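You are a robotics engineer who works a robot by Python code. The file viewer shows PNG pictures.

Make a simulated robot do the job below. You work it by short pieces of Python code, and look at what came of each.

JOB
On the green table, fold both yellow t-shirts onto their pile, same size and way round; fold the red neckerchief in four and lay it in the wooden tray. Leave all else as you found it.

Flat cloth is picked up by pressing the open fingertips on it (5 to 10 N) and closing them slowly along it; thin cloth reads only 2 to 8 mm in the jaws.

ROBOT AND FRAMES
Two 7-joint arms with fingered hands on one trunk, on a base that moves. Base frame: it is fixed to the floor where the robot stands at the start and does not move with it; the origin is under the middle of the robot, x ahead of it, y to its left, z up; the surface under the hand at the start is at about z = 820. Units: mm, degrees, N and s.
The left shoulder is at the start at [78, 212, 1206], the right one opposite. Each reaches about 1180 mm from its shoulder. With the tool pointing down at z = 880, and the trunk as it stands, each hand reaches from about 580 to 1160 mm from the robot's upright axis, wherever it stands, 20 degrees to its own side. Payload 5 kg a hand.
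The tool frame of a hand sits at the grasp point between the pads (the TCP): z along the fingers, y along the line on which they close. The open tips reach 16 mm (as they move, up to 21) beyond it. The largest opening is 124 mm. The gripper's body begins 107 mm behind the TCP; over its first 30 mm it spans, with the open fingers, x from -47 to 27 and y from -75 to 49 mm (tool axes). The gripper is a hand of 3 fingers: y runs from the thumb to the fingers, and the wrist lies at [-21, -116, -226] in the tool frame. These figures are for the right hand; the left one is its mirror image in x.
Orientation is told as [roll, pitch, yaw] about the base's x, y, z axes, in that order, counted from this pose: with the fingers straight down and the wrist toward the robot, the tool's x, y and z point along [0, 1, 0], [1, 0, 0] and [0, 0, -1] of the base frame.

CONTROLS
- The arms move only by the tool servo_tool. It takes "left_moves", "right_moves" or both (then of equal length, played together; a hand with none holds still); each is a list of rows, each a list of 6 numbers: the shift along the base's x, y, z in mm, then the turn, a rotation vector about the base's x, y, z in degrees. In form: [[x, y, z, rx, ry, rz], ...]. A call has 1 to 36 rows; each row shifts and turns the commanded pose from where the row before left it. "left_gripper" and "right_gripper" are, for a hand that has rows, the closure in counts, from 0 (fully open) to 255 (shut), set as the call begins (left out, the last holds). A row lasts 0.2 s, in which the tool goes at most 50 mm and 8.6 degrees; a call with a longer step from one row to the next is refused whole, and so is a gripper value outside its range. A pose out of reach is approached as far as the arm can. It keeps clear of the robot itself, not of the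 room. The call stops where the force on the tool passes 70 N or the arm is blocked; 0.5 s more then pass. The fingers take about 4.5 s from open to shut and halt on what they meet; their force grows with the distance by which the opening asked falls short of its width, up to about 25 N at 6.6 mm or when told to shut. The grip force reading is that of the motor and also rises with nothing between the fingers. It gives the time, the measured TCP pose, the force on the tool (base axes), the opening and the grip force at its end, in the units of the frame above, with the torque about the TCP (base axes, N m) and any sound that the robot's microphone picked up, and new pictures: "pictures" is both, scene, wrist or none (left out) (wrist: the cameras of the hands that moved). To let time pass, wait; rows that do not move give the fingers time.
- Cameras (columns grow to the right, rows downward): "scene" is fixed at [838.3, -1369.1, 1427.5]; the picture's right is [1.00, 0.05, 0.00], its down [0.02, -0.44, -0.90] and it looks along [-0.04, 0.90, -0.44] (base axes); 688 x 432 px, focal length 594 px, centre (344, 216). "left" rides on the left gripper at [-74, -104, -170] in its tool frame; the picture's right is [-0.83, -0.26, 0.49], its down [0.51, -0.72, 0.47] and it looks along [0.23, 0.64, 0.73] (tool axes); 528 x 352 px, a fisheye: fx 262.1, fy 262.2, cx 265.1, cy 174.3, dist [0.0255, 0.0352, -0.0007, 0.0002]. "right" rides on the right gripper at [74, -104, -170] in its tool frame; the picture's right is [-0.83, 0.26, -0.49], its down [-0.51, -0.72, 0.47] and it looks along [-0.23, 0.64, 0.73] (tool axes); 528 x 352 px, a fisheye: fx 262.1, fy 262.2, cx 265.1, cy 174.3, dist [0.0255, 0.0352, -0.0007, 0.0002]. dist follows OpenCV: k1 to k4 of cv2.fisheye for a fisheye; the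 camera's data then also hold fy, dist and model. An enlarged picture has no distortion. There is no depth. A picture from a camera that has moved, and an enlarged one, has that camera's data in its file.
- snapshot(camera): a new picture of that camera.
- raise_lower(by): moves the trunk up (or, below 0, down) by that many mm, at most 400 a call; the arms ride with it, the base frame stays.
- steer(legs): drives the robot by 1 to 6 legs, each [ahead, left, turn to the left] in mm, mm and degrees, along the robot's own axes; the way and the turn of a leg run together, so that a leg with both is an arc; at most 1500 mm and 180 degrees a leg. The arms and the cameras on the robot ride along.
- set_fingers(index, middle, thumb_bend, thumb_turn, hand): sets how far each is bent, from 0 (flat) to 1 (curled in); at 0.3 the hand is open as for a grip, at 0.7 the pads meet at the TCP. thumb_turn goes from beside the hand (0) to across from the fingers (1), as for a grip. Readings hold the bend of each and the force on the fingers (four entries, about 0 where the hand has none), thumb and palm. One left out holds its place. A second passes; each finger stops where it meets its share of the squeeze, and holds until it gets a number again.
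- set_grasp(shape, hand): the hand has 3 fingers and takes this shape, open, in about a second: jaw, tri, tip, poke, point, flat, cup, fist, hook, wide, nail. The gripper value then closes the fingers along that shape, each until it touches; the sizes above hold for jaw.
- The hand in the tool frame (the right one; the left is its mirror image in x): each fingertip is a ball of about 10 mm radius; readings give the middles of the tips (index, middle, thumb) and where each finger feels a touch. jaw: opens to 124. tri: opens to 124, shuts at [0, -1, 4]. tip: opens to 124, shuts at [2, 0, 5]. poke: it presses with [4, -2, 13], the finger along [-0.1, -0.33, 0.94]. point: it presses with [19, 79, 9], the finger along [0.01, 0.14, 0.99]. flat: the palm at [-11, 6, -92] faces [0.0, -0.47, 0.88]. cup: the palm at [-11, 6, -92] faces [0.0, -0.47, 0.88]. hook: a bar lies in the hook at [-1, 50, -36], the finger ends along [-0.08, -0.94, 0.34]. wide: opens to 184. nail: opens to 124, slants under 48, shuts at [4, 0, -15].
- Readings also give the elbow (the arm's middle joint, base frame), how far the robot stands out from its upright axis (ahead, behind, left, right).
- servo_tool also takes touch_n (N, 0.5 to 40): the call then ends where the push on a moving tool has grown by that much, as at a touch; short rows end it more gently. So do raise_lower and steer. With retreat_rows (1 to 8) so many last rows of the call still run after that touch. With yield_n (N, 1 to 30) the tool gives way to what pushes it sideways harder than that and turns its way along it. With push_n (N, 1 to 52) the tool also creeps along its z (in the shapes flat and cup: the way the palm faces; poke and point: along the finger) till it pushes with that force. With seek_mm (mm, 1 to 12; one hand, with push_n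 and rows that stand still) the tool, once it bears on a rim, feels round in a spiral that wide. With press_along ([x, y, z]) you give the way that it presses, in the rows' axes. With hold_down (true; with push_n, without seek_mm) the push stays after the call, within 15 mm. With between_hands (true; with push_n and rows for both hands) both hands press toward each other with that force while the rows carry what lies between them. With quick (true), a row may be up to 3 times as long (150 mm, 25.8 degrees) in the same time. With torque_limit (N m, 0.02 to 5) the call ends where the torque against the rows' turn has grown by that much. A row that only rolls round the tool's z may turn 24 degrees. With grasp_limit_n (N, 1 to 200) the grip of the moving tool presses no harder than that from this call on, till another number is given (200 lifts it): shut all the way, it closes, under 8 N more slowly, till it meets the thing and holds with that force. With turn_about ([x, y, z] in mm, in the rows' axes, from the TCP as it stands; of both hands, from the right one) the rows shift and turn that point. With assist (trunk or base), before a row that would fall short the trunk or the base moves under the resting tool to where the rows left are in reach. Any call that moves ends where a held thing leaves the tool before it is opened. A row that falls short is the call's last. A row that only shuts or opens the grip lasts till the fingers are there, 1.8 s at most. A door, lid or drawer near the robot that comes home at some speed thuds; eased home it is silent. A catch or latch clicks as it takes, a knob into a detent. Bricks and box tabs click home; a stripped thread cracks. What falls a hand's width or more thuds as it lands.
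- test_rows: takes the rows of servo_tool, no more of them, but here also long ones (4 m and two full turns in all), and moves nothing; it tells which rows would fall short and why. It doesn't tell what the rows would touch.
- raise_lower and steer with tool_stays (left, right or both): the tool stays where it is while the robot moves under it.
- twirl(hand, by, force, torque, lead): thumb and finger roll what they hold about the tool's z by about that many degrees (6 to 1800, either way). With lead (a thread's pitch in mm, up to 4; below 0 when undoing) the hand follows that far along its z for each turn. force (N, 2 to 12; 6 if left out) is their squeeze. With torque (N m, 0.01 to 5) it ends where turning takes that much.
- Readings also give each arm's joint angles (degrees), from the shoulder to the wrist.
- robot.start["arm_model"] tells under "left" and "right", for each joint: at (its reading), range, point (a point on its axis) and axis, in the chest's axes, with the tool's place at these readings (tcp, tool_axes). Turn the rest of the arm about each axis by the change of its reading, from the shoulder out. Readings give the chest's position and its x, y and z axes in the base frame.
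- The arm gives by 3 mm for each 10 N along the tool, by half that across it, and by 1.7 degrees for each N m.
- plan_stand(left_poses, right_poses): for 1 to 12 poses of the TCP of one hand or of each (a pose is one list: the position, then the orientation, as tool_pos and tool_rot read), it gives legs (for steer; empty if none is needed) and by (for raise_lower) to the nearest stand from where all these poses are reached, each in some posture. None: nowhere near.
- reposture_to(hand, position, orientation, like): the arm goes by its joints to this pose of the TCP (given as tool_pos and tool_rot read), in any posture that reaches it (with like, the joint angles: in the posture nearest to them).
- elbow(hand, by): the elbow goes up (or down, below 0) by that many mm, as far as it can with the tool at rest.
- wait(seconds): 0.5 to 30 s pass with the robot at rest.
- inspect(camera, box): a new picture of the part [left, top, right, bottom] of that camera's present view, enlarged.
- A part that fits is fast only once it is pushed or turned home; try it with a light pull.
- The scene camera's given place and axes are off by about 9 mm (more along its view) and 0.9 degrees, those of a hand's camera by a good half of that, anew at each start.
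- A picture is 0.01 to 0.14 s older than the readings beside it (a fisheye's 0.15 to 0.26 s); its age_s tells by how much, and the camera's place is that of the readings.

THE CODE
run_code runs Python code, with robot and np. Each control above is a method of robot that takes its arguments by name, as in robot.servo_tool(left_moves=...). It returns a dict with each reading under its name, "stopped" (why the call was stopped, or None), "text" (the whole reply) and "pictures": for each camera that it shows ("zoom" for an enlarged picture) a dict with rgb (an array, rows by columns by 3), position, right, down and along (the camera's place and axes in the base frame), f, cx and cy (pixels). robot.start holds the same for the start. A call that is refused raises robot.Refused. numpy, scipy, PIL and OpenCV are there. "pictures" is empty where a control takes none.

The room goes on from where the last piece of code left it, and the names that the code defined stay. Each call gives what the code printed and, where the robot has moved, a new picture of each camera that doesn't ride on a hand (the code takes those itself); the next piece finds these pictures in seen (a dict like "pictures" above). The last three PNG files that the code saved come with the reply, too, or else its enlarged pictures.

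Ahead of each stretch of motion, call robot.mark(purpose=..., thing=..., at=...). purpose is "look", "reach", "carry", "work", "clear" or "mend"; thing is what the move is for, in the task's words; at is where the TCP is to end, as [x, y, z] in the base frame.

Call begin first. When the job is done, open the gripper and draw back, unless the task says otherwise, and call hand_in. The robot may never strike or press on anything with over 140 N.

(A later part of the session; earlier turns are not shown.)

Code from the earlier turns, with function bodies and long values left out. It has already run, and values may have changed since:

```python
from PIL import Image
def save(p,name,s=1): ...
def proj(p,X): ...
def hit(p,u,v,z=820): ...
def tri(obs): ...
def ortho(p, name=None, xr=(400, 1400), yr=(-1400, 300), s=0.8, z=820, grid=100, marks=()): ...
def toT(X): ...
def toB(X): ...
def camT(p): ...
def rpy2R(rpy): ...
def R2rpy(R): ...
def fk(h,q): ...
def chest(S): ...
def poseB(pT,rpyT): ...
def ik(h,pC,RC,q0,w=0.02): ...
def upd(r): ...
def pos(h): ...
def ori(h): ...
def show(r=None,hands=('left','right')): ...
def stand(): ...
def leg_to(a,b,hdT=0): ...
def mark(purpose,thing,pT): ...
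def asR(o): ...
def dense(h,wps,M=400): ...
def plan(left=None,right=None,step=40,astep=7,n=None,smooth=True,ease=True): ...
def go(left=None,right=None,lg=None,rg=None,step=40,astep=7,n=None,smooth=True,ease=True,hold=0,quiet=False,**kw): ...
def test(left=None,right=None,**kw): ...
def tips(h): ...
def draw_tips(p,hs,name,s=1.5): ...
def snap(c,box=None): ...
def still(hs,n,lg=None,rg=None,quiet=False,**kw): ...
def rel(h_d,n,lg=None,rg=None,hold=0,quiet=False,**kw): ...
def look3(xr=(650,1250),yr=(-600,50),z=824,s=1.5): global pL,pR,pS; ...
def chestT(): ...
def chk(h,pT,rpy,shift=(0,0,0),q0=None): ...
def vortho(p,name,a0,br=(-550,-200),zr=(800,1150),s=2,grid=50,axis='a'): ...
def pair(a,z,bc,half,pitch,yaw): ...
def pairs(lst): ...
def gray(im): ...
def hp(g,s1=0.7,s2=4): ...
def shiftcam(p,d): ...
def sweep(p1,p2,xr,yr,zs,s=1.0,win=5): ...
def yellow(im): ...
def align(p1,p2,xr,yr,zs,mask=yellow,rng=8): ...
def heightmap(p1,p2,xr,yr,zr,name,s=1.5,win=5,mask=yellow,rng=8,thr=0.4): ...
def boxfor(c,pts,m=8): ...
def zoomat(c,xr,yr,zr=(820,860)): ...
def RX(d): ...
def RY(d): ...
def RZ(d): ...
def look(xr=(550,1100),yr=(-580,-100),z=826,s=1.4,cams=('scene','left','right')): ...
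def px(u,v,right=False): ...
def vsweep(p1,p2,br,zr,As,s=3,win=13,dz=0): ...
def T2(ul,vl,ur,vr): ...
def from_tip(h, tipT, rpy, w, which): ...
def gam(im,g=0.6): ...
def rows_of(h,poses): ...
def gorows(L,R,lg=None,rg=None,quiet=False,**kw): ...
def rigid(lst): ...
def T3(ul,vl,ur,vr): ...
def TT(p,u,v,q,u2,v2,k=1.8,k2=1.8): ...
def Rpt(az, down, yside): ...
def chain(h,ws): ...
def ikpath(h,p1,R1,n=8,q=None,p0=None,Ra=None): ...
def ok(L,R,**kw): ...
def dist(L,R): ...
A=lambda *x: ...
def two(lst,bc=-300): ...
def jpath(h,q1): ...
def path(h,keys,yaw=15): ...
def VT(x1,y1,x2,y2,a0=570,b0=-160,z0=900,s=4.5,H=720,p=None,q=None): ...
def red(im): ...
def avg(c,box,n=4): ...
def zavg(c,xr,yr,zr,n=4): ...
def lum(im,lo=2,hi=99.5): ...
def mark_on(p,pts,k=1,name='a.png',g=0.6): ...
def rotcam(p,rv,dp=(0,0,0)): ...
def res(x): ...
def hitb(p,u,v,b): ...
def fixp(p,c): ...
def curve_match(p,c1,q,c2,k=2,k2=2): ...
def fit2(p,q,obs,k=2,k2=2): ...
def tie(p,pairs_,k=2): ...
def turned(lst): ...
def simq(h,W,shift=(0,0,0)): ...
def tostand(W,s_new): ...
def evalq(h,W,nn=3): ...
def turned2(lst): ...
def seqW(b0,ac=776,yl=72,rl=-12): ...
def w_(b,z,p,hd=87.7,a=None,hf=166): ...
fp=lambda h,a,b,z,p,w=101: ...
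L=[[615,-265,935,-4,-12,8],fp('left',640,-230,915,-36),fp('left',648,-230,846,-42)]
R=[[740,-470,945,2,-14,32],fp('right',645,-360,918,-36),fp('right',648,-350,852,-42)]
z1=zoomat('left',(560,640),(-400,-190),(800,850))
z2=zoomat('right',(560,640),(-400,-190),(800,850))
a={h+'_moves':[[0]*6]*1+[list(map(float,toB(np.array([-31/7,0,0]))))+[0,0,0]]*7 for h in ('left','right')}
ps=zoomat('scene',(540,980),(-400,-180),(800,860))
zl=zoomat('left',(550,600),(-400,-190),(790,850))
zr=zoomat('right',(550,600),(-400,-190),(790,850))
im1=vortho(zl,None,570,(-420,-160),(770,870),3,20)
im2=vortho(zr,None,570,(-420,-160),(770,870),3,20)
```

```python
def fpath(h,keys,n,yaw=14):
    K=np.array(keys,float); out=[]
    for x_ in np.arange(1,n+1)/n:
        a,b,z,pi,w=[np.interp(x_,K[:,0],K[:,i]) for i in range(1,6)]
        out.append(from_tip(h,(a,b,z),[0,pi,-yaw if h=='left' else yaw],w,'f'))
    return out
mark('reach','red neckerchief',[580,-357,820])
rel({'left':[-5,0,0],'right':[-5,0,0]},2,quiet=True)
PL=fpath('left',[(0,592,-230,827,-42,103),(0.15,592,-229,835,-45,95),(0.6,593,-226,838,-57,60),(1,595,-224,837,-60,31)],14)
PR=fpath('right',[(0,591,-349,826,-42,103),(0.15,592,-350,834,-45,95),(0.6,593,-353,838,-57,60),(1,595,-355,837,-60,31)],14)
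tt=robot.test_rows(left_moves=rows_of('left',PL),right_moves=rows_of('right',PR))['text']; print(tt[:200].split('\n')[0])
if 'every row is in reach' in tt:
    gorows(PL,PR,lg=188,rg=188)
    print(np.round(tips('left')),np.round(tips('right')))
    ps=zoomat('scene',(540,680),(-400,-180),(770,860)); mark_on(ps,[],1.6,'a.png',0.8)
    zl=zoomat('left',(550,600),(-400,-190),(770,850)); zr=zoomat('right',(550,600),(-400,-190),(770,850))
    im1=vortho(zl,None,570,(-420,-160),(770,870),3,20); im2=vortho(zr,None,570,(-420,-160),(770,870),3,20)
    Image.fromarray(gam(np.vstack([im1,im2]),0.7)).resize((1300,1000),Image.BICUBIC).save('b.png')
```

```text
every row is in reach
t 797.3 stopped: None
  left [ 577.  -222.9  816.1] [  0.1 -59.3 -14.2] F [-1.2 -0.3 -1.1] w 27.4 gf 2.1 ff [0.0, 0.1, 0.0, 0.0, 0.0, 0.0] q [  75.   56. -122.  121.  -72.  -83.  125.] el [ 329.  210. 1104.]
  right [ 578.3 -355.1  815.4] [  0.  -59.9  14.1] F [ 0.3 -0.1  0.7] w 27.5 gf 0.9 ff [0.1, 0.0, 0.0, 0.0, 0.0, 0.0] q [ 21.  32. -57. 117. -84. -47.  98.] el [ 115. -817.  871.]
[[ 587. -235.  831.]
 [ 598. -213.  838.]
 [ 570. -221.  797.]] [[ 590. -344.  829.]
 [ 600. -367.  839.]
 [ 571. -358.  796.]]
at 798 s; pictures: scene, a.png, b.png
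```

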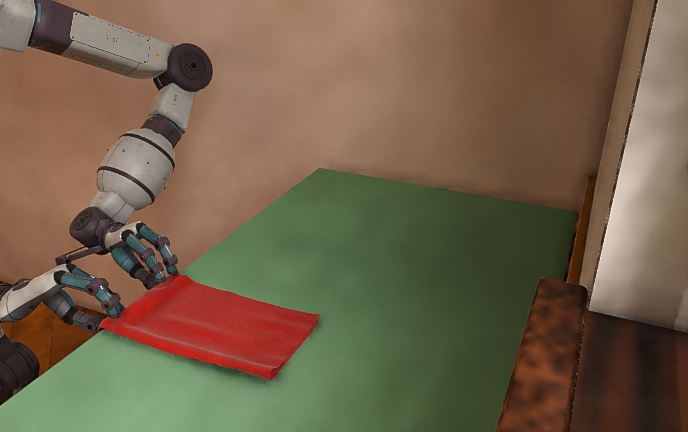

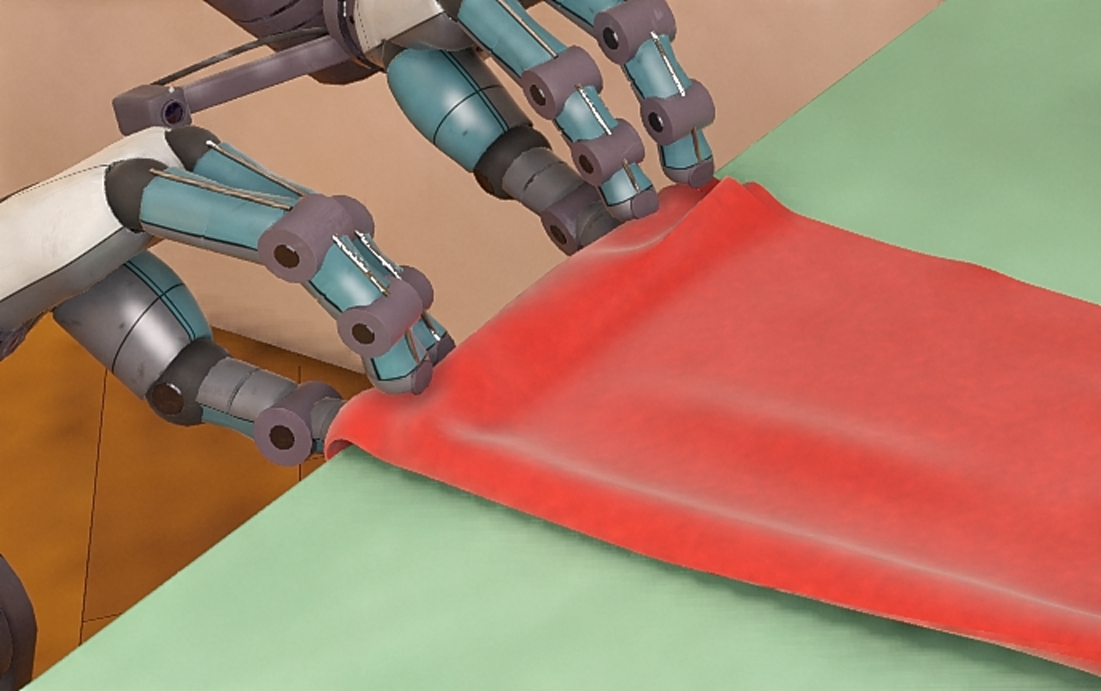

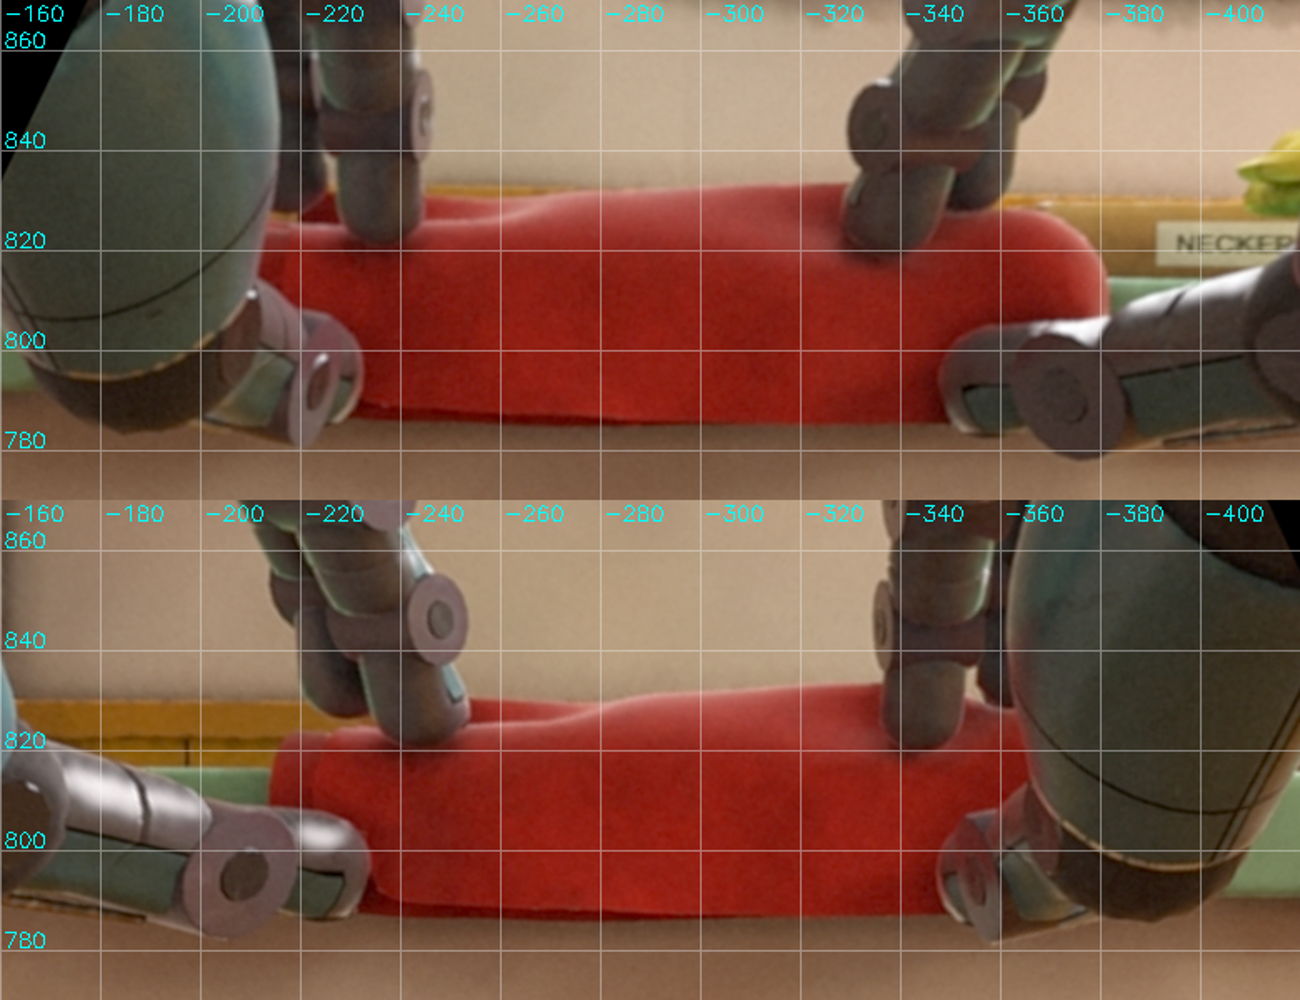

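```python
n=13; t=np.arange(1,n+1)/n
PL=path('left',[(0,570,-221,797,-60,28),(0.2,561,-220,797,-60,38),(0.55,546,-219,778,-63,65),(1,552,-220,750,-68,97)],yaw=14)
PR=path('right',[(0,571,-358,796,-60,28),(0.2,561,-359,797,-60,38),(0.55,546,-360,778,-63,65),(1,552,-359,750,-68,97)],yaw=14)
tt=robot.test_rows(left_moves=rows_of('left',PL),right_moves=rows_of('right',PR))['text']; print(tt[:200].split('\n')[0])
if 'every row is in reach' in tt:
    mark('mend','red neckerchief',PR[-1][:3])
    gorows(PL,PR,lg=56,rg=56)
    print(np.round(tips('left')),np.round(tips('right')))
    ps=zoomat('scene',(540,680),(-400,-180),(750,860)); mark_on(ps,[],1.6,'a.png',0.8)
    zl=zoomat('left',(550,600),(-400,-190),(750,850)); zr=zoomat('right',(550,600),(-400,-190),(750,850))
    im1=vortho(zl,None,570,(-420,-160),(740,860),3,20); im2=vortho(zr,None,570,(-420,-160),(740,860),3,20)
    Image.fromarray(gam(np.vstack([im1,im2]),0.7)).resize((1170,1080),Image.BICUBIC).save('b.png')
```

```text
every row is in reach
t 800.6 stopped: None
  left [ 570.3 -224.5  804.7] [  0.1 -68.2 -14. ] F [-1.   0.  -0.8] w 95.9 gf 0.1 ff [0.0, 0.0, 0.0, 0.0, 0.0, 0.0] q [  72.   52. -122.  114.  -81.  -91.  128.] el [ 334.  191. 1073.]
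  right [ 570.7 -354.6  805.5] [ -0.3 -67.8  14.4] F [ 0.4 -0.1  0.7] w 94.5 gf 0.0 ff [0.0, 0.0, 0.0, 0.0, 0.0, 0.1] q [  22.   32.  -60.  111. -100.  -52.  111.] el [ 117. -816.  869.]
[[ 593. -240.  856.]
 [ 600. -217.  856.]
 [ 553. -220.  748.]] [[ 595. -339.  858.]
 [ 601. -364.  857.]
 [ 552. -360.  750.]]
at 801 s; pictures: scene, a.png, b.png
```

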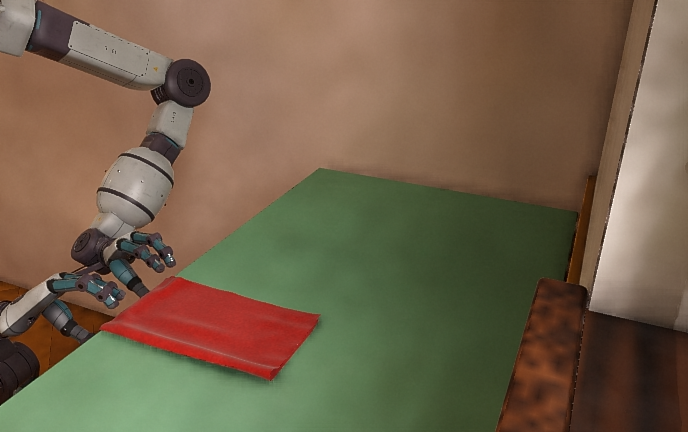

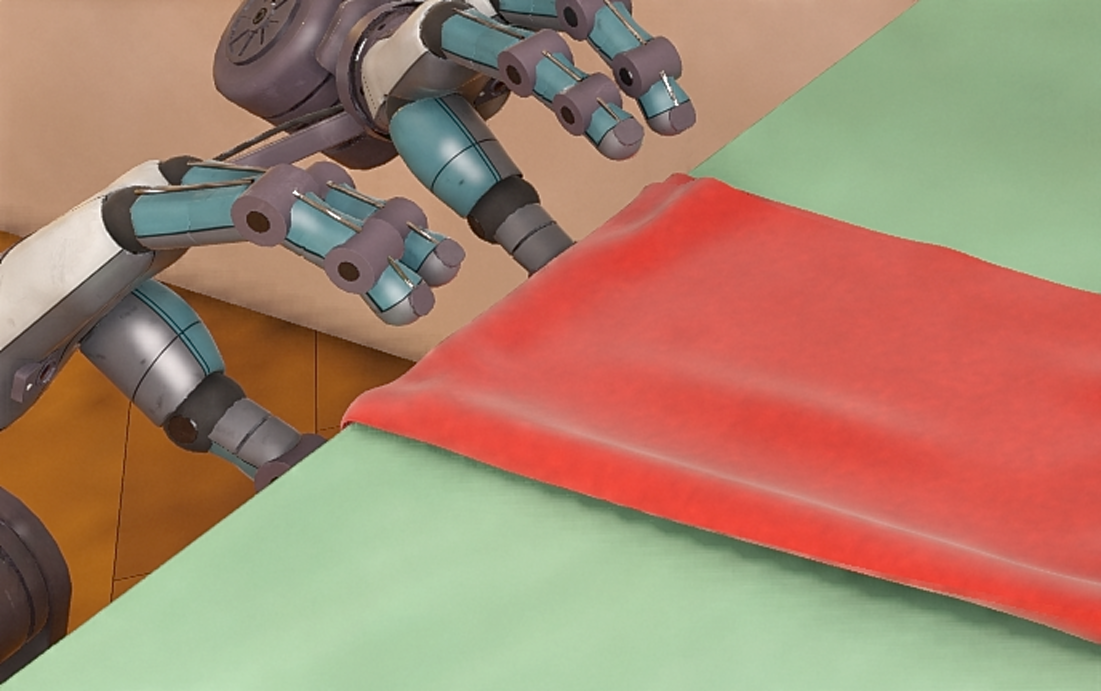

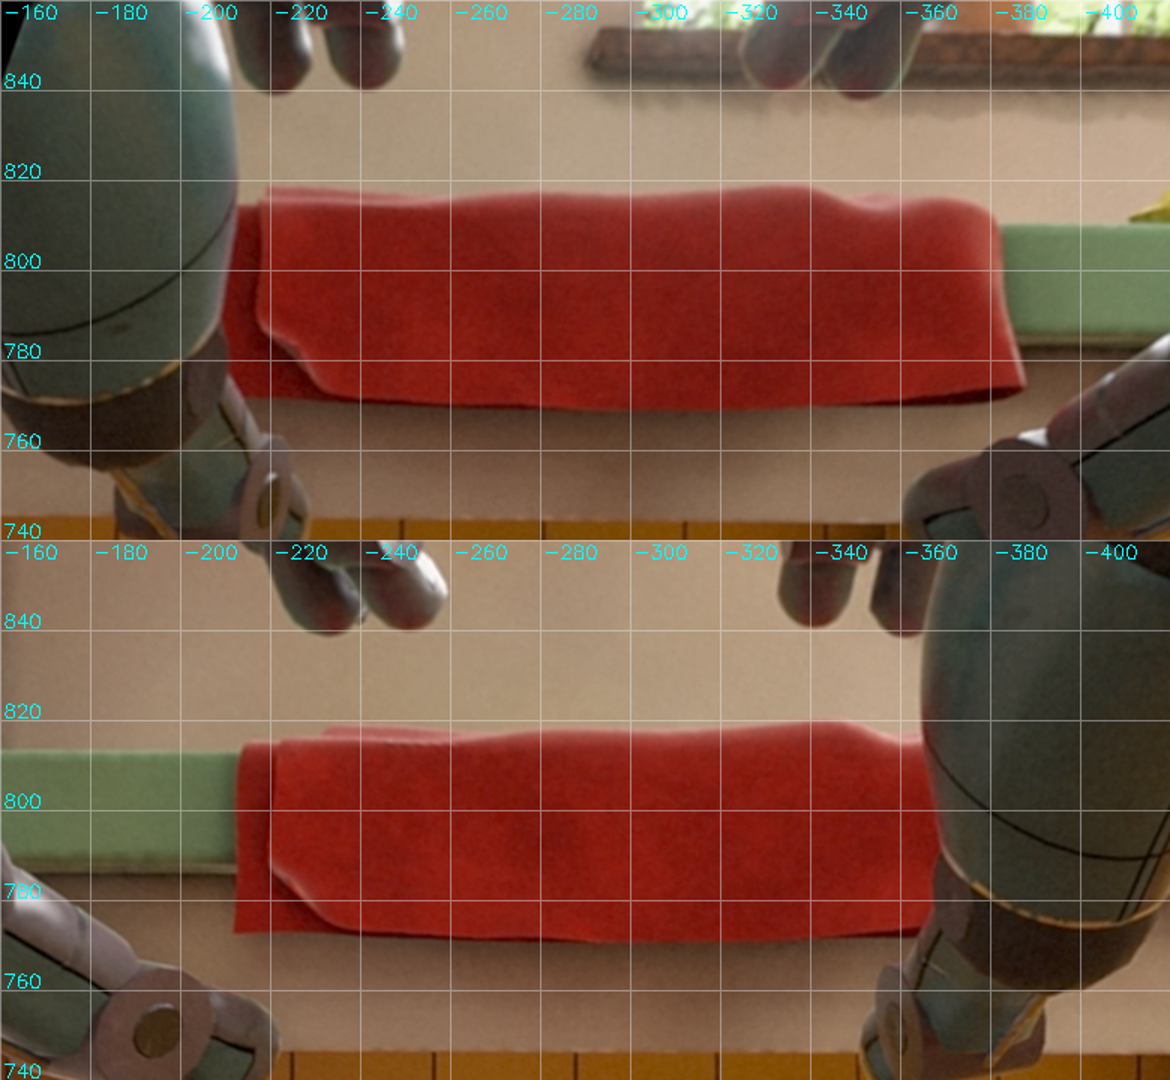

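```python
print(zl['position'],zr['position'])
for nme,v in dict(topL=(259,310,270,850),topL2=(330,393,330,927),topL3=(259,328,270,863)).items(): print(nme,*VT(*v,z0=860,H=540))
def line(c,zp,a0=570): return lambda a: c[2]+(zp-c[2])*(a-c[0])/(a0-c[0])
cl_=zl['position']; cr_=zr['position']
for c,zt,zb,za in ((cl_,810.5,783.5,745),(cr_,813,786,746.5)):
    print('edge top/bottom at 590',line(c,zt)(590).round(1),line(c,zb)(590).round(1),'apron bottom at 595,610,625,640',[line(c,za)(a).round(1) for a in (595,610,625,640)])
for c,zt,zb,za in (((335,0,959),824,800,777.5),((330,0,955),828,803.5,780),((329,0,843),817,791,755)):
    print('edge top/bottom at 590',round(line(c,zt)(590),1),round(line(c,zb)(590),1),'apron bottom',[round(line(c,za)(a),1) for a in (595,610,625,640)])
z1=zoomat('left',(560,600),(-400,-340),(750,830)); z2=zoomat('right',(560,600),(-260,-190),(750,830)); Image.fromarray(gam(np.hstack([z1['rgb'],z2['rgb']]),0.6)).resize((1900,950),Image.BICUBIC).save('b.png')
```

```text
[ 360.523646   -248.75030339  773.48932   ] [ 361.14429433 -338.44064974  772.79674   ]
topL [ 576. -217.  792.] [0. 0.]
topL2 [ 570. -233.  773.] [0.7 0.7]
topL3 [ 576. -217.  788.] [0.6 0.6]
edge top/bottom at 590 814.0 784.5 apron bottom at 595,610,625,640 [np.float64(741.6), np.float64(739.6), np.float64(737.5), np.float64(735.5)]
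edge top/bottom at 590 816.8 787.3 apron bottom at 595,610,625,640 [np.float64(743.4), np.float64(741.5), np.float64(739.6), np.float64(737.7)]
edge top/bottom at 590 812.5 786.5 apron bottom [758.2, 746.6, 735.0, 723.4]
edge top/bottom at 590 817.4 790.9 apron bottom [761.8, 750.8, 739.9, 729.0]
edge top/bottom at 590 814.8 786.7 apron bottom [745.9, 740.4, 734.9, 729.4]
at 801 s; pictures: b.png
```

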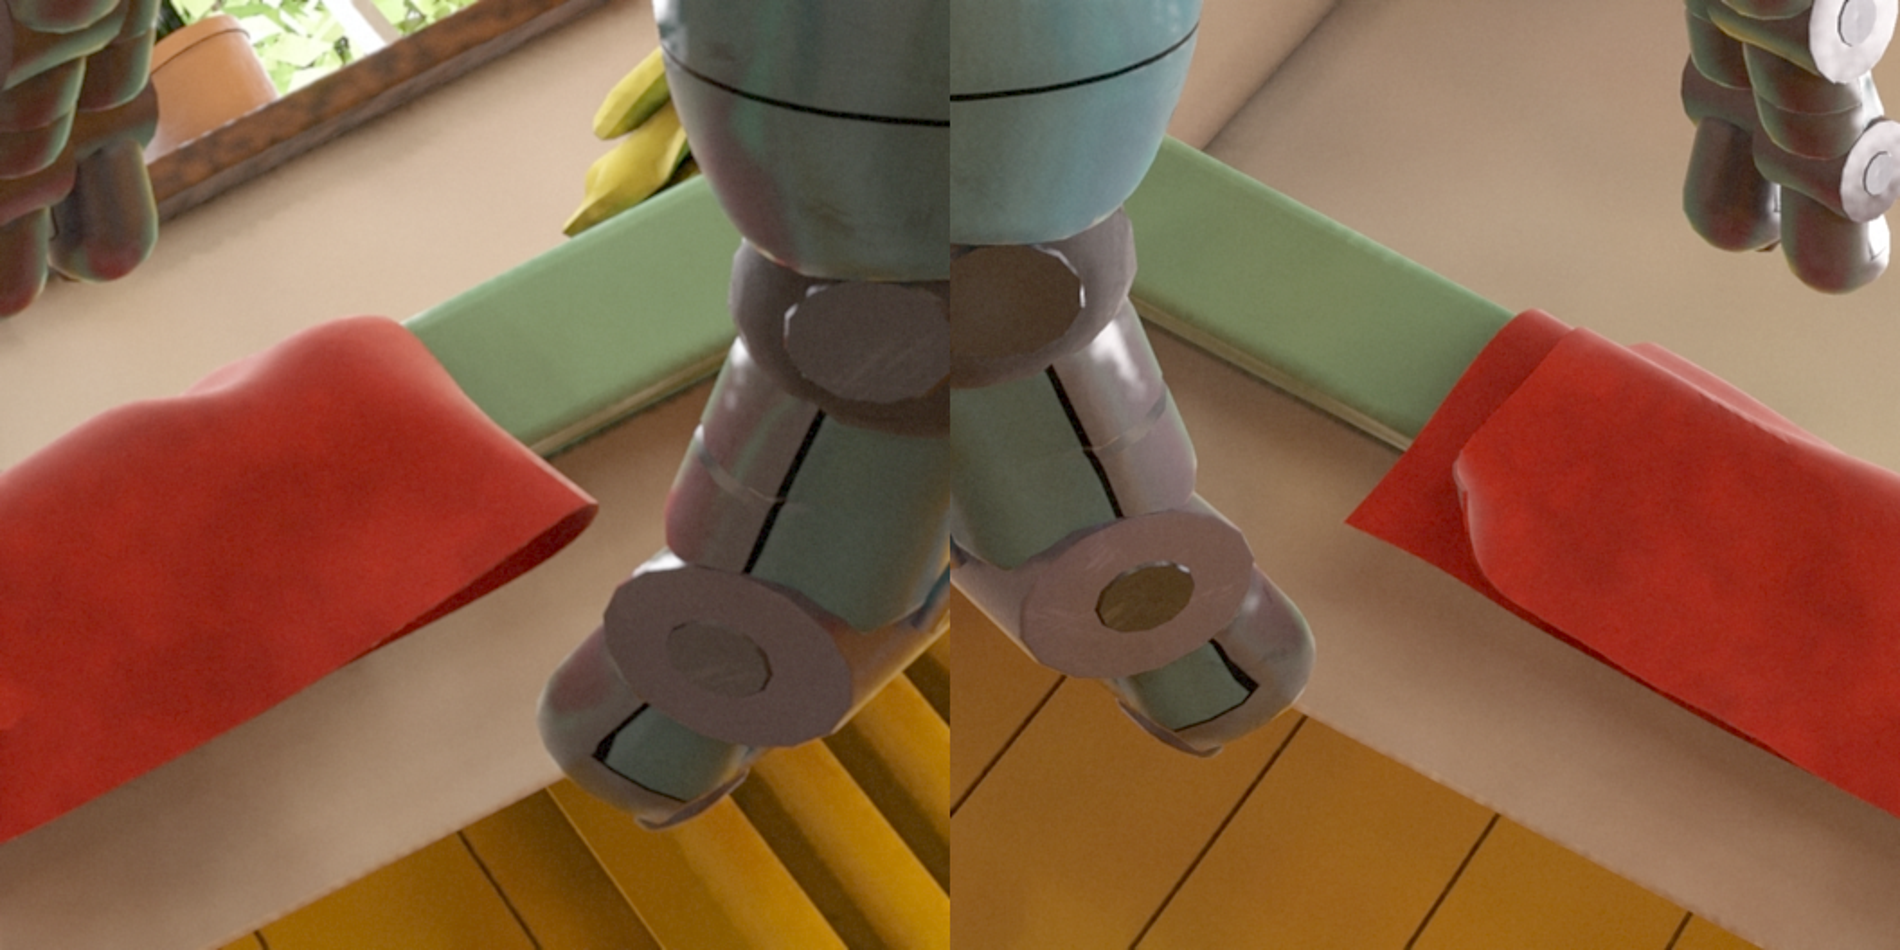

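```python
n=10; t=np.arange(1,n+1)/n
PL=path('left',[(0,553,-220,748,-68,96),(0.4,570,-230,748,-78,80),(0.8,598,-234,751,-82,72),(1,598,-234,762,-82,72)],yaw=14)
PR=path('right',[(0,552,-360,750,-68,95),(0.4,570,-366,748,-78,80),(0.8,598,-368,751,-82,72),(1,598,-368,762,-82,72)],yaw=14)
tt=robot.test_rows(left_moves=rows_of('left',PL),right_moves=rows_of('right',PR))['text']; print(tt[:300].split('\n')[0])
if 'every row is in reach' in tt:
    mark('mend','red neckerchief',PR[-1][:3])
    gorows(PL,PR,lg=106,rg=106)
    print(np.round(tips('left')),np.round(tips('right')))
    z1=zoomat('left',(560,600),(-400,-320),(750,850)); z2=zoomat('right',(560,600),(-280,-190),(750,850)); Image.fromarray(gam(np.hstack([z1['rgb'],z2['rgb']]),0.6)).resize((1900,950),Image.BICUBIC).save('b.png')
```

```text
every row is in reach
t 803.0 stopped: None
  left [ 601.9 -235.   807.8] [ -0.1 -82.1 -14.1] F [-1.4 -0.1 -1.2] w 71.8 gf 0.0 ff [0.0, 0.1, 0.0, 0.1, 0.0, 0.1] q [  67.   47. -116.  103.  -90.  -97.  133.] el [ 340.  158. 1035.]
  right [ 600.8 -367.2  807.9] [  2.4 -82.   11.6] F [0.5 0.  0.6] w 71.5 gf 0.0 ff [0.0, 0.1, 0.1, 0.0, 0.0, 0.0] q [  27.   30.  -63.  100. -116.  -63.  128.] el [ 158. -805.  869.]
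[[ 611. -247.  851.]
 [ 617. -224.  854.]
 [ 599. -234.  760.]] [[ 610. -356.  852.]
 [ 616. -380.  853.]
 [ 597. -368.  761.]]
at 803 s; pictures: scene, b.png
```

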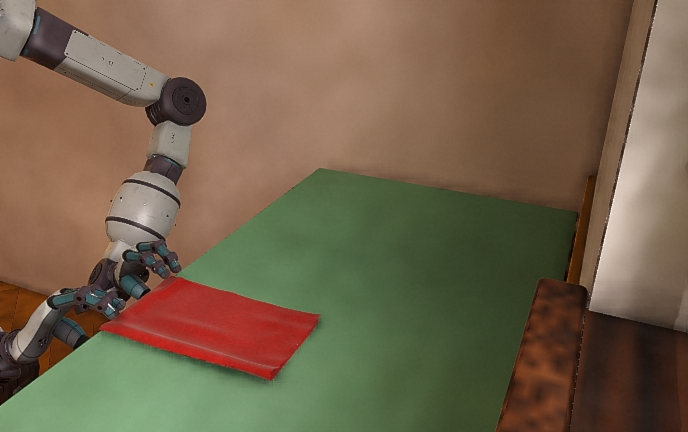

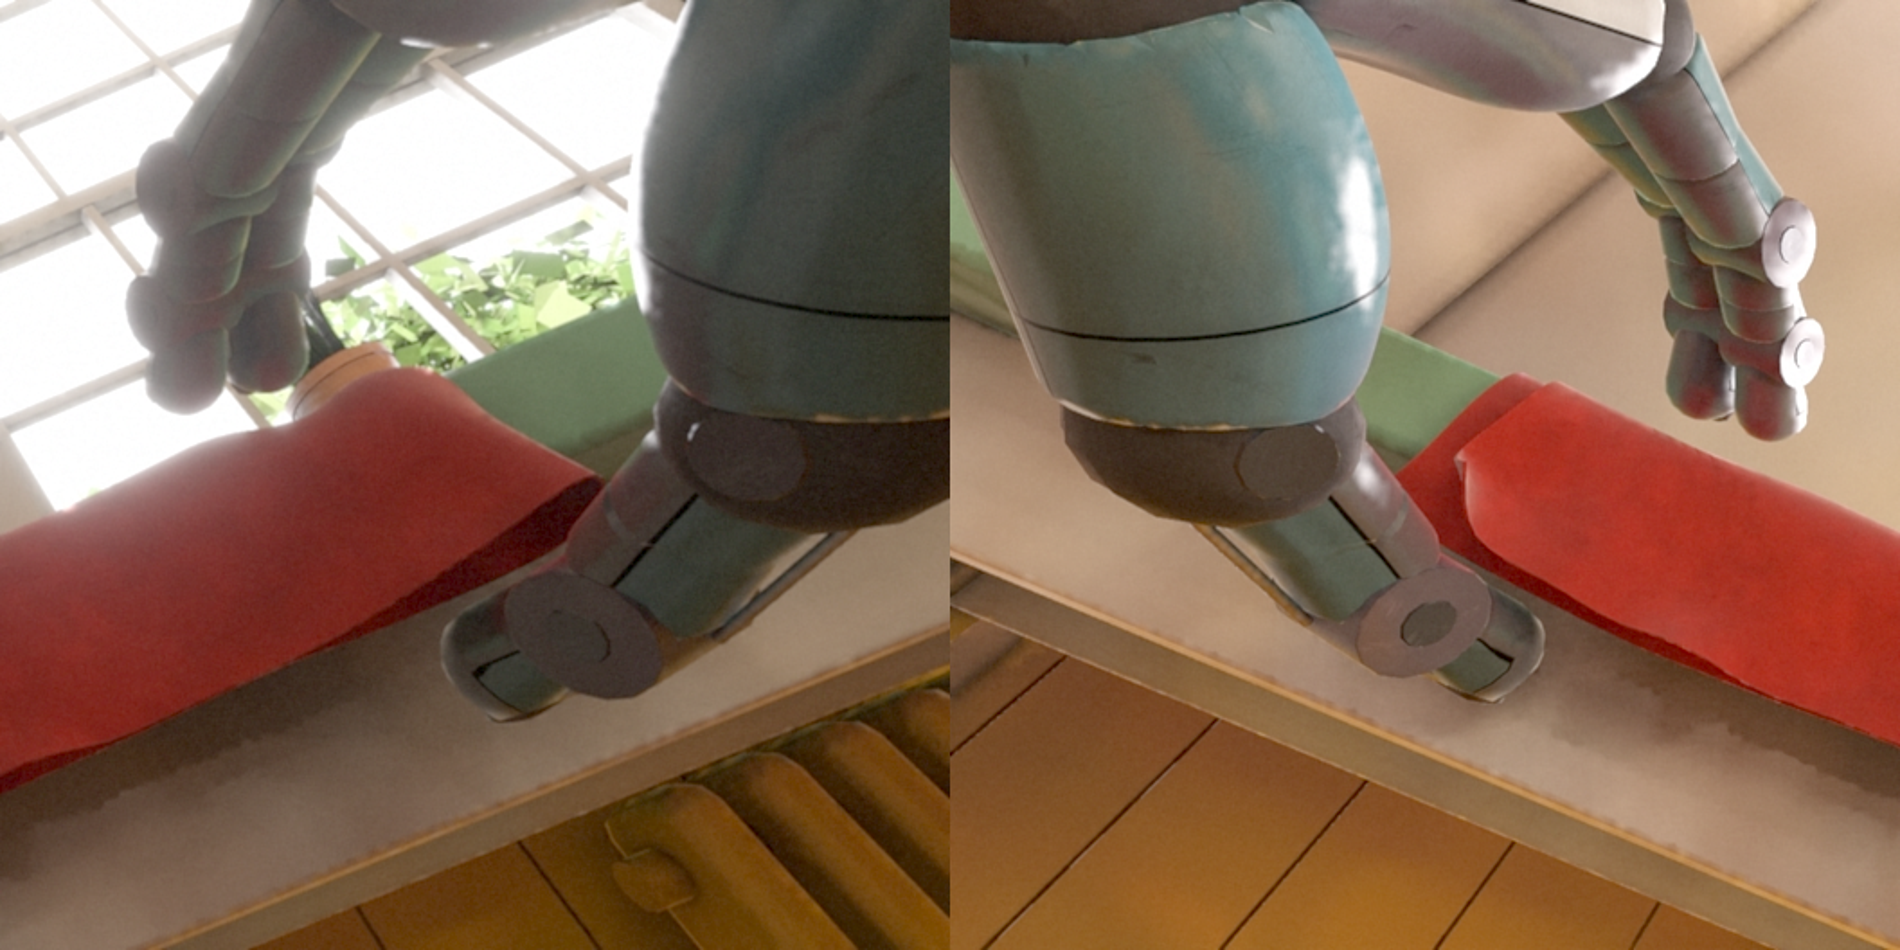

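```python
n=12; t=np.arange(1,n+1)/n
ks=[(0,598,761),(0.17,596,769),(0.4,581,774),(0.6,569,784),(0.8,561,796),(1,558,806)]
PL=path('left',[(f,a,-234,z,-82,72) for f,a,z in ks],yaw=14); PR=path('right',[(f,a,-368,z,-82,72) for f,a,z in ks],yaw=14)
tt=robot.test_rows(left_moves=rows_of('left',PL),right_moves=rows_of('right',PR))['text']; print(tt[:300].split('\n')[0])
if 'every row is in reach' in tt:
    mark('mend','red neckerchief',PR[-1][:3])
    gorows(PL,PR)
    print(np.round(tips('left')),np.round(tips('right')))
    ps=zoomat('scene',(520,680),(-400,-180),(770,860)); mark_on(ps,[],1.6,'a.png',0.8)
    z1=zoomat('left',(530,590),(-400,-320),(780,850)); z2=zoomat('right',(530,590),(-280,-190),(780,850)); Image.fromarray(gam(np.hstack([z1['rgb'],z2['rgb']]),0.6)).resize((1900,950),Image.BICUBIC).save('b.png')
```

```text
every row is in reach
t 805.8 stopped: None
  left [ 561.5 -235.1  852.7] [ -0.2 -82.  -13.4] F [-1.   0.3 -1.2] w 71.8 gf 0.0 ff [0.0, 0.0, 0.0, 0.0, 0.0, 0.0] q [  64.   52. -114.  112.  -94.  -96.  127.] el [ 311.  186. 1047.]
  right [ 561.9 -367.1  852.1] [ -0.9 -82.   14.9] F [ 0.8 -0.   0.8] w 71.5 gf 0.1 ff [0.0, 0.1, 0.0, 0.1, 0.0, 0.0] q [  24.   33.  -63.  109. -114.  -61.  122.] el [ 133. -825.  877.]
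[[ 571. -247.  896.]
 [ 576. -223.  898.]
 [ 559. -234.  805.]] [[ 571. -356.  896.]
 [ 577. -380.  898.]
 [ 558. -368.  805.]]
at 806 s; pictures: scene, a.png, b.png
```

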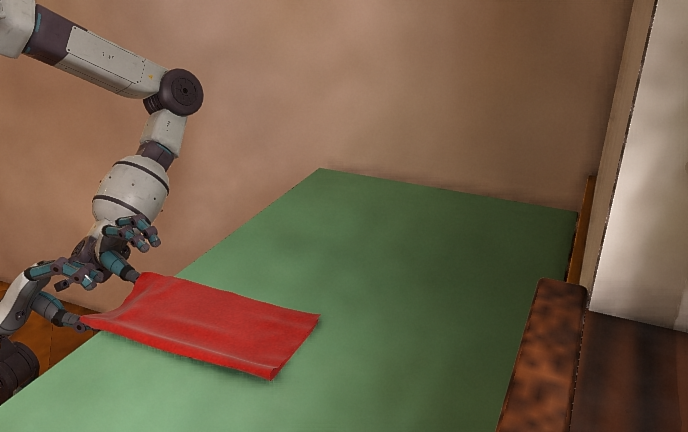

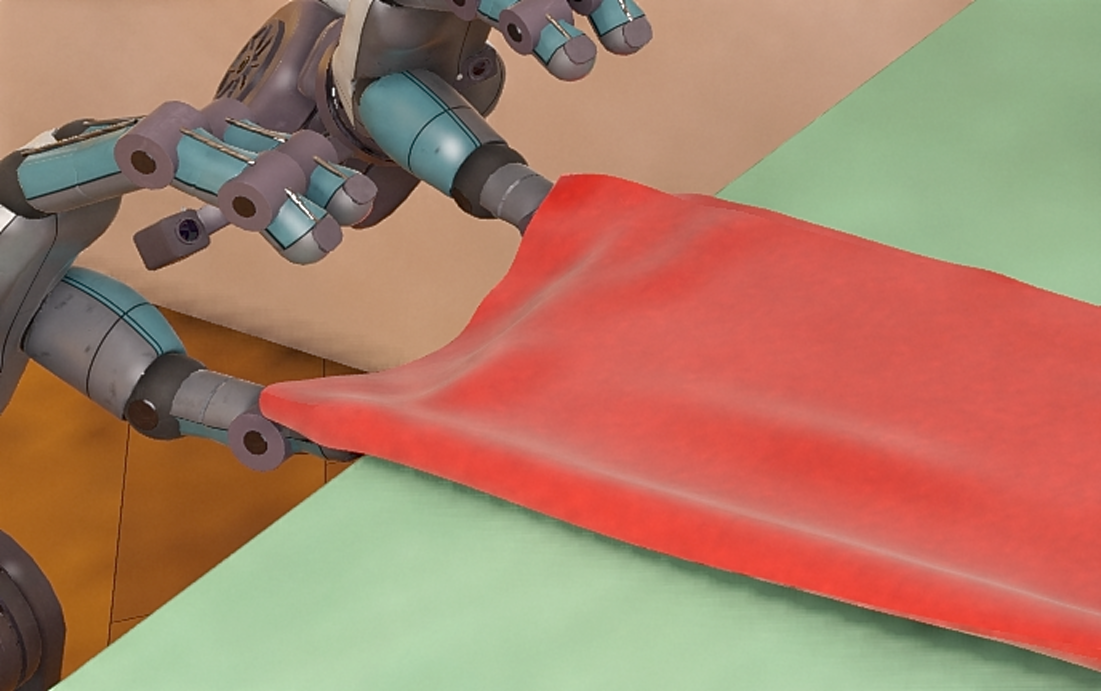

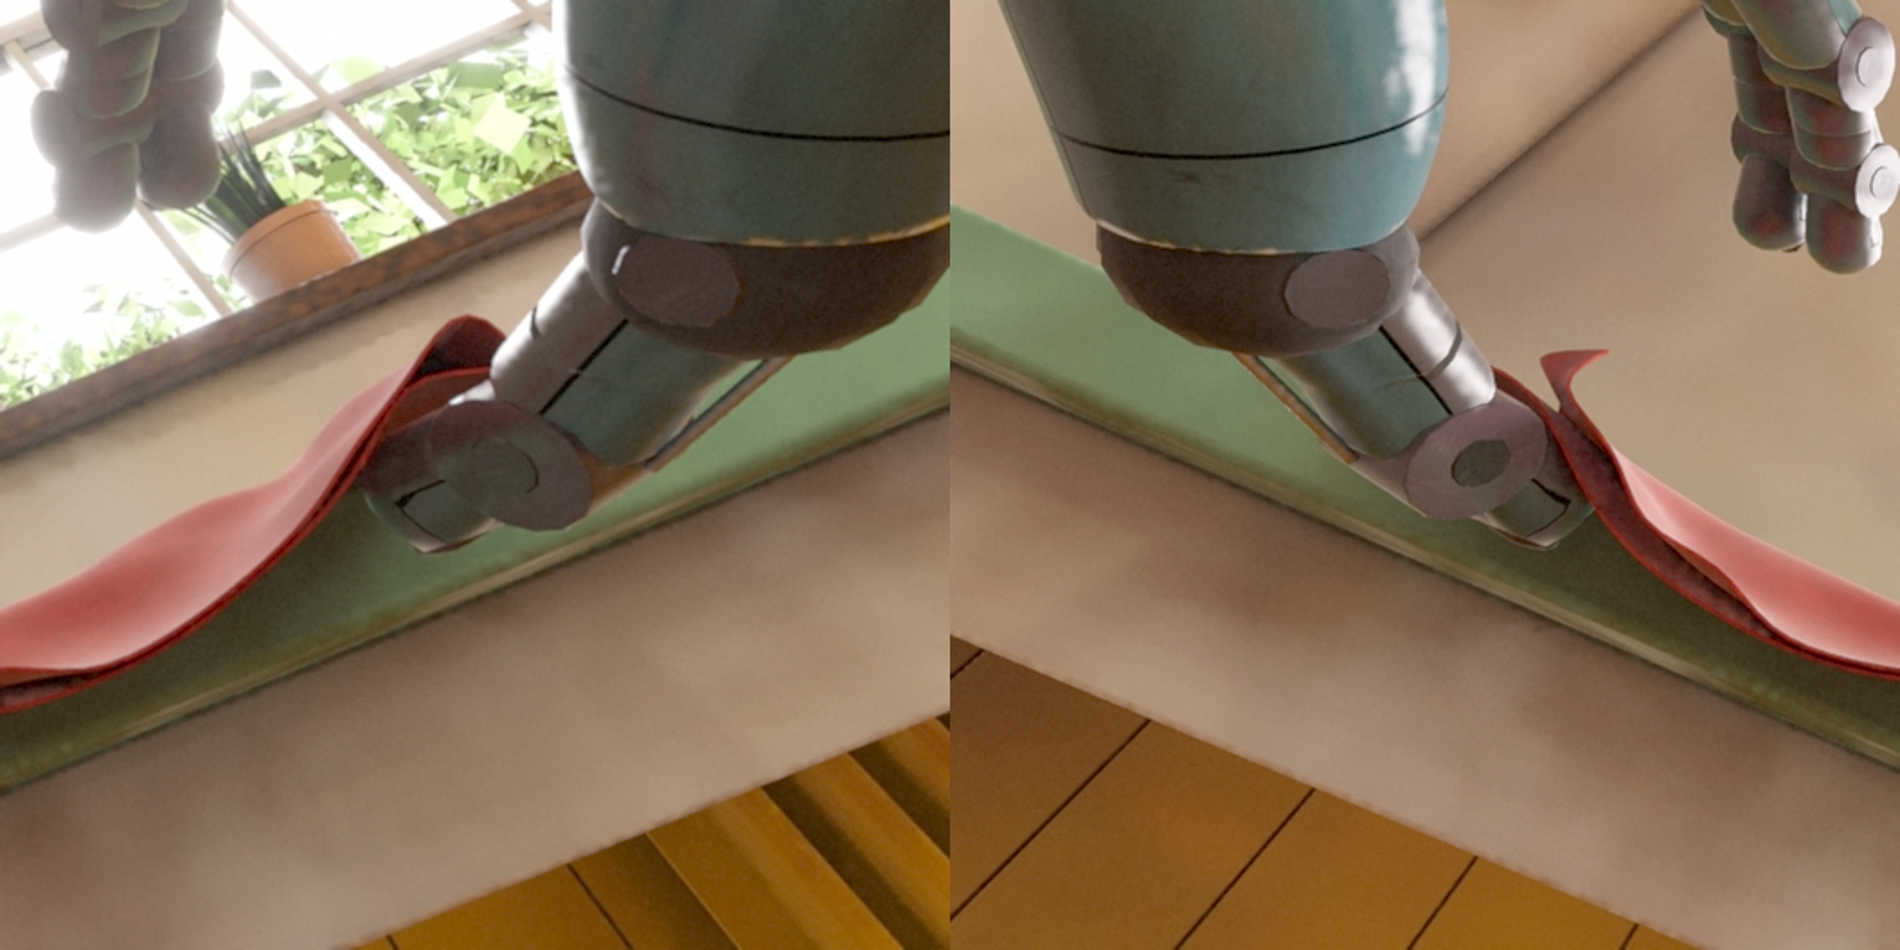

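```python
L=[[558,-233,823,0,-78,-14]]; R=[[558,-368,823,0,-78,14]]
if ok(L,R):
    mark('reach','red neckerchief',R[-1][:3])
    go(L,R,lg=255,rg=255,n=13,ease=False,hold=3,grasp_limit_n=16)
    print(np.round(tips('left')),np.round(tips('right')))
    ps=zoomat('scene',(520,680),(-400,-180),(770,860)); mark_on(ps,[],1.6,'a.png',0.8)
    z1=zoomat('left',(530,590),(-400,-320),(780,850)); z2=zoomat('right',(530,590),(-280,-190),(780,850)); Image.fromarray(gam(np.hstack([z1['rgb'],z2['rgb']]),0.6)).resize((1600,800),Image.BICUBIC).save('b.png')
```

```text
t 809.5 stopped: None
  left [ 557.4 -233.4  822.9] [  0.  -78.3 -14. ] F [-0.8 -0.4 -0.7] w 0.0 gf 15.2 ff [0.0, 0.0, 0.0, 0.0, 0.0, 0.0] q [  64.   51. -115.  111.  -92.  -94.  128.] el [ 310.  183. 1042.]
  right [ 557.8 -367.2  823.3] [ -1.4 -78.1  15.4] F [0.4 0.3 0.8] w 0.0 gf 15.7 ff [0.0, 0.1, 0.0, 0.1, 0.0, 0.1] q [  23.   33.  -63.  108. -112.  -60.  121.] el [ 125. -824.  875.]
[[ 560. -244.  825.]
 [ 566. -219.  824.]
 [ 559. -234.  807.]] [[ 562. -358.  827.]
 [ 567. -381.  824.]
 [ 560. -366.  810.]]
at 810 s; pictures: scene, a.png, b.png
```

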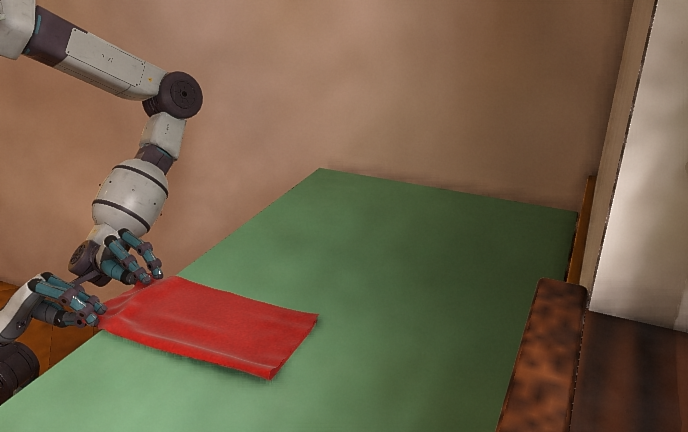

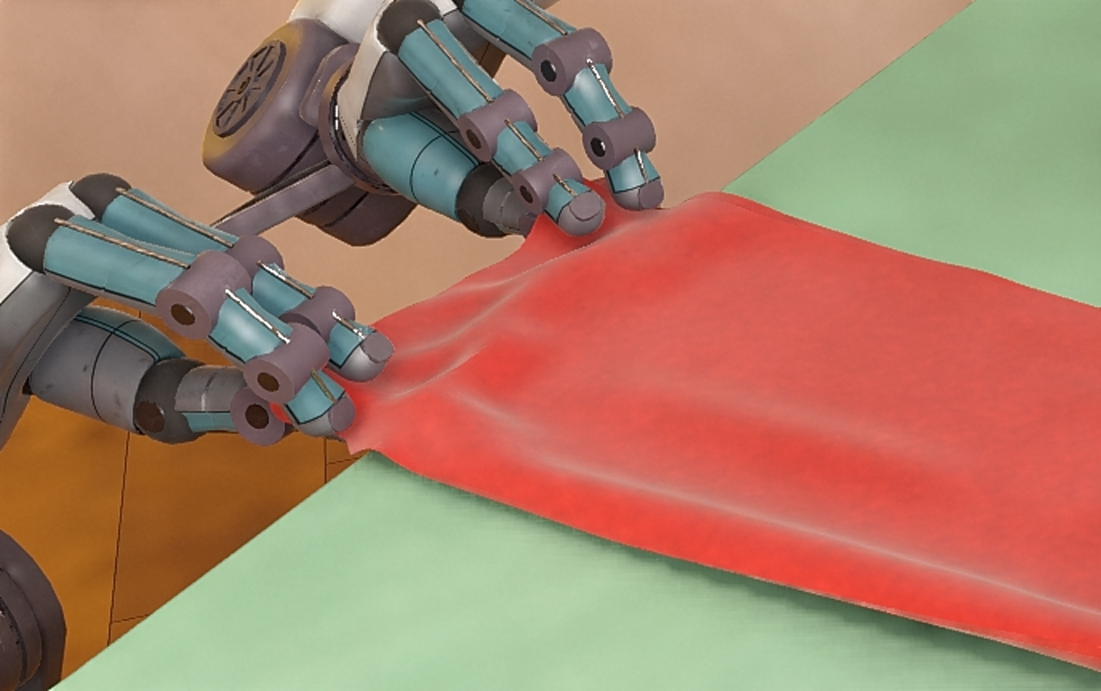

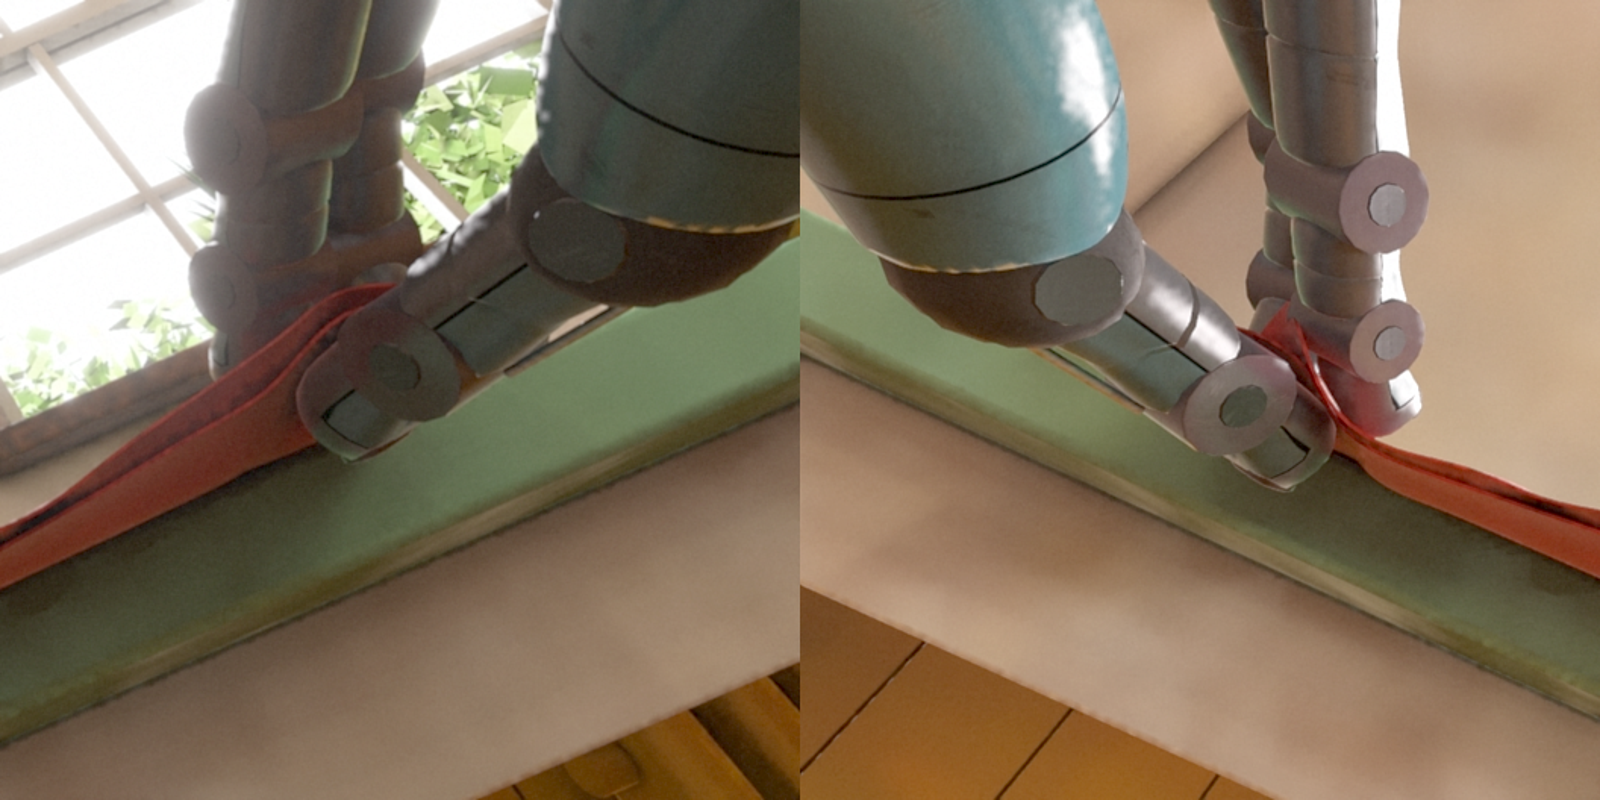

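```python
bc=-300
seq=[(568,bc,880,-66,0,67.5),(612,bc,1000,-40,0,68),(642,bc,1110,-12,0,68),(630,bc,1184,6,0,68),(582,bc,1180,14,0,68),(570,bc,1132,14,0,68)]
seq2=[(635,bc,1127,10,0,68),(698,bc,1096,4,0,68),(740,bc,1048,0,0,68),(760,bc,1000,-5,0,68)]
seq3=[(735,bc,995,-12,0,68),(700,bc,960,-22,0,68),(660,bc,920,-35,0,68),(625,bc,885,-48,0,68),(600,bc,858,-58,0,68),(585,bc,842,-66,0,68)]
L,R=rigid(seq); L2,R2=rigid(seq+seq2); L3,R3=rigid(seq+seq2+seq3)
g=ok(L,R); print(g,ok(L2,R2),ok(L3,R3))
if g:
    mark('work','red neckerchief',R[-1][0])
    go(L,R,step=22,astep=5,hold=4)
    ps=snap('scene',(0,60,220,400)); mark_on(ps,[],1.6,'a.png',0.8)
    zl=zoomat('left',(555,585),(-400,-200),(780,1100)); zr=zoomat('right',(555,585),(-400,-200),(780,1100))
    Image.fromarray(gam(np.hstack([zl['rgb'],zr['rgb']]),0.6)).resize((1900,950),Image.BICUBIC).save('b.png')
```

```text
left hand would fall short: row 7, 8, 9, 10, 11, 12, 13, 14, 15 (row 7: joint 4 at its end (1 is at the shoulder); short by 20.0 mm and 4.0 degrees; another posture of the arm reaches the last pose; with assist the robot looks for a place from which the rows are in reach)
left hand would fall short: row 7, 8, 9, 10, 11, 12, 13, 14, 15 (row 7: joint 4 at its end (1 is at the shoulder); short by 19.0 mm and 4.0 degrees; another posture of the arm reaches the last pose; with assist the robot looks for a place from which the rows are in reach)
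left hand would fall short: row 7, 8, 9, 10, 11, 12, 13, 14, 15, 34 (row 7: joint 4 at its end (1 is at the shoulder); short by 18.0 mm and 4.0 degrees; another posture of the arm reaches the last pose; with assist the robot looks for a place from which the rows are in reach)
False False False
at 810 s; pictures: scene
```

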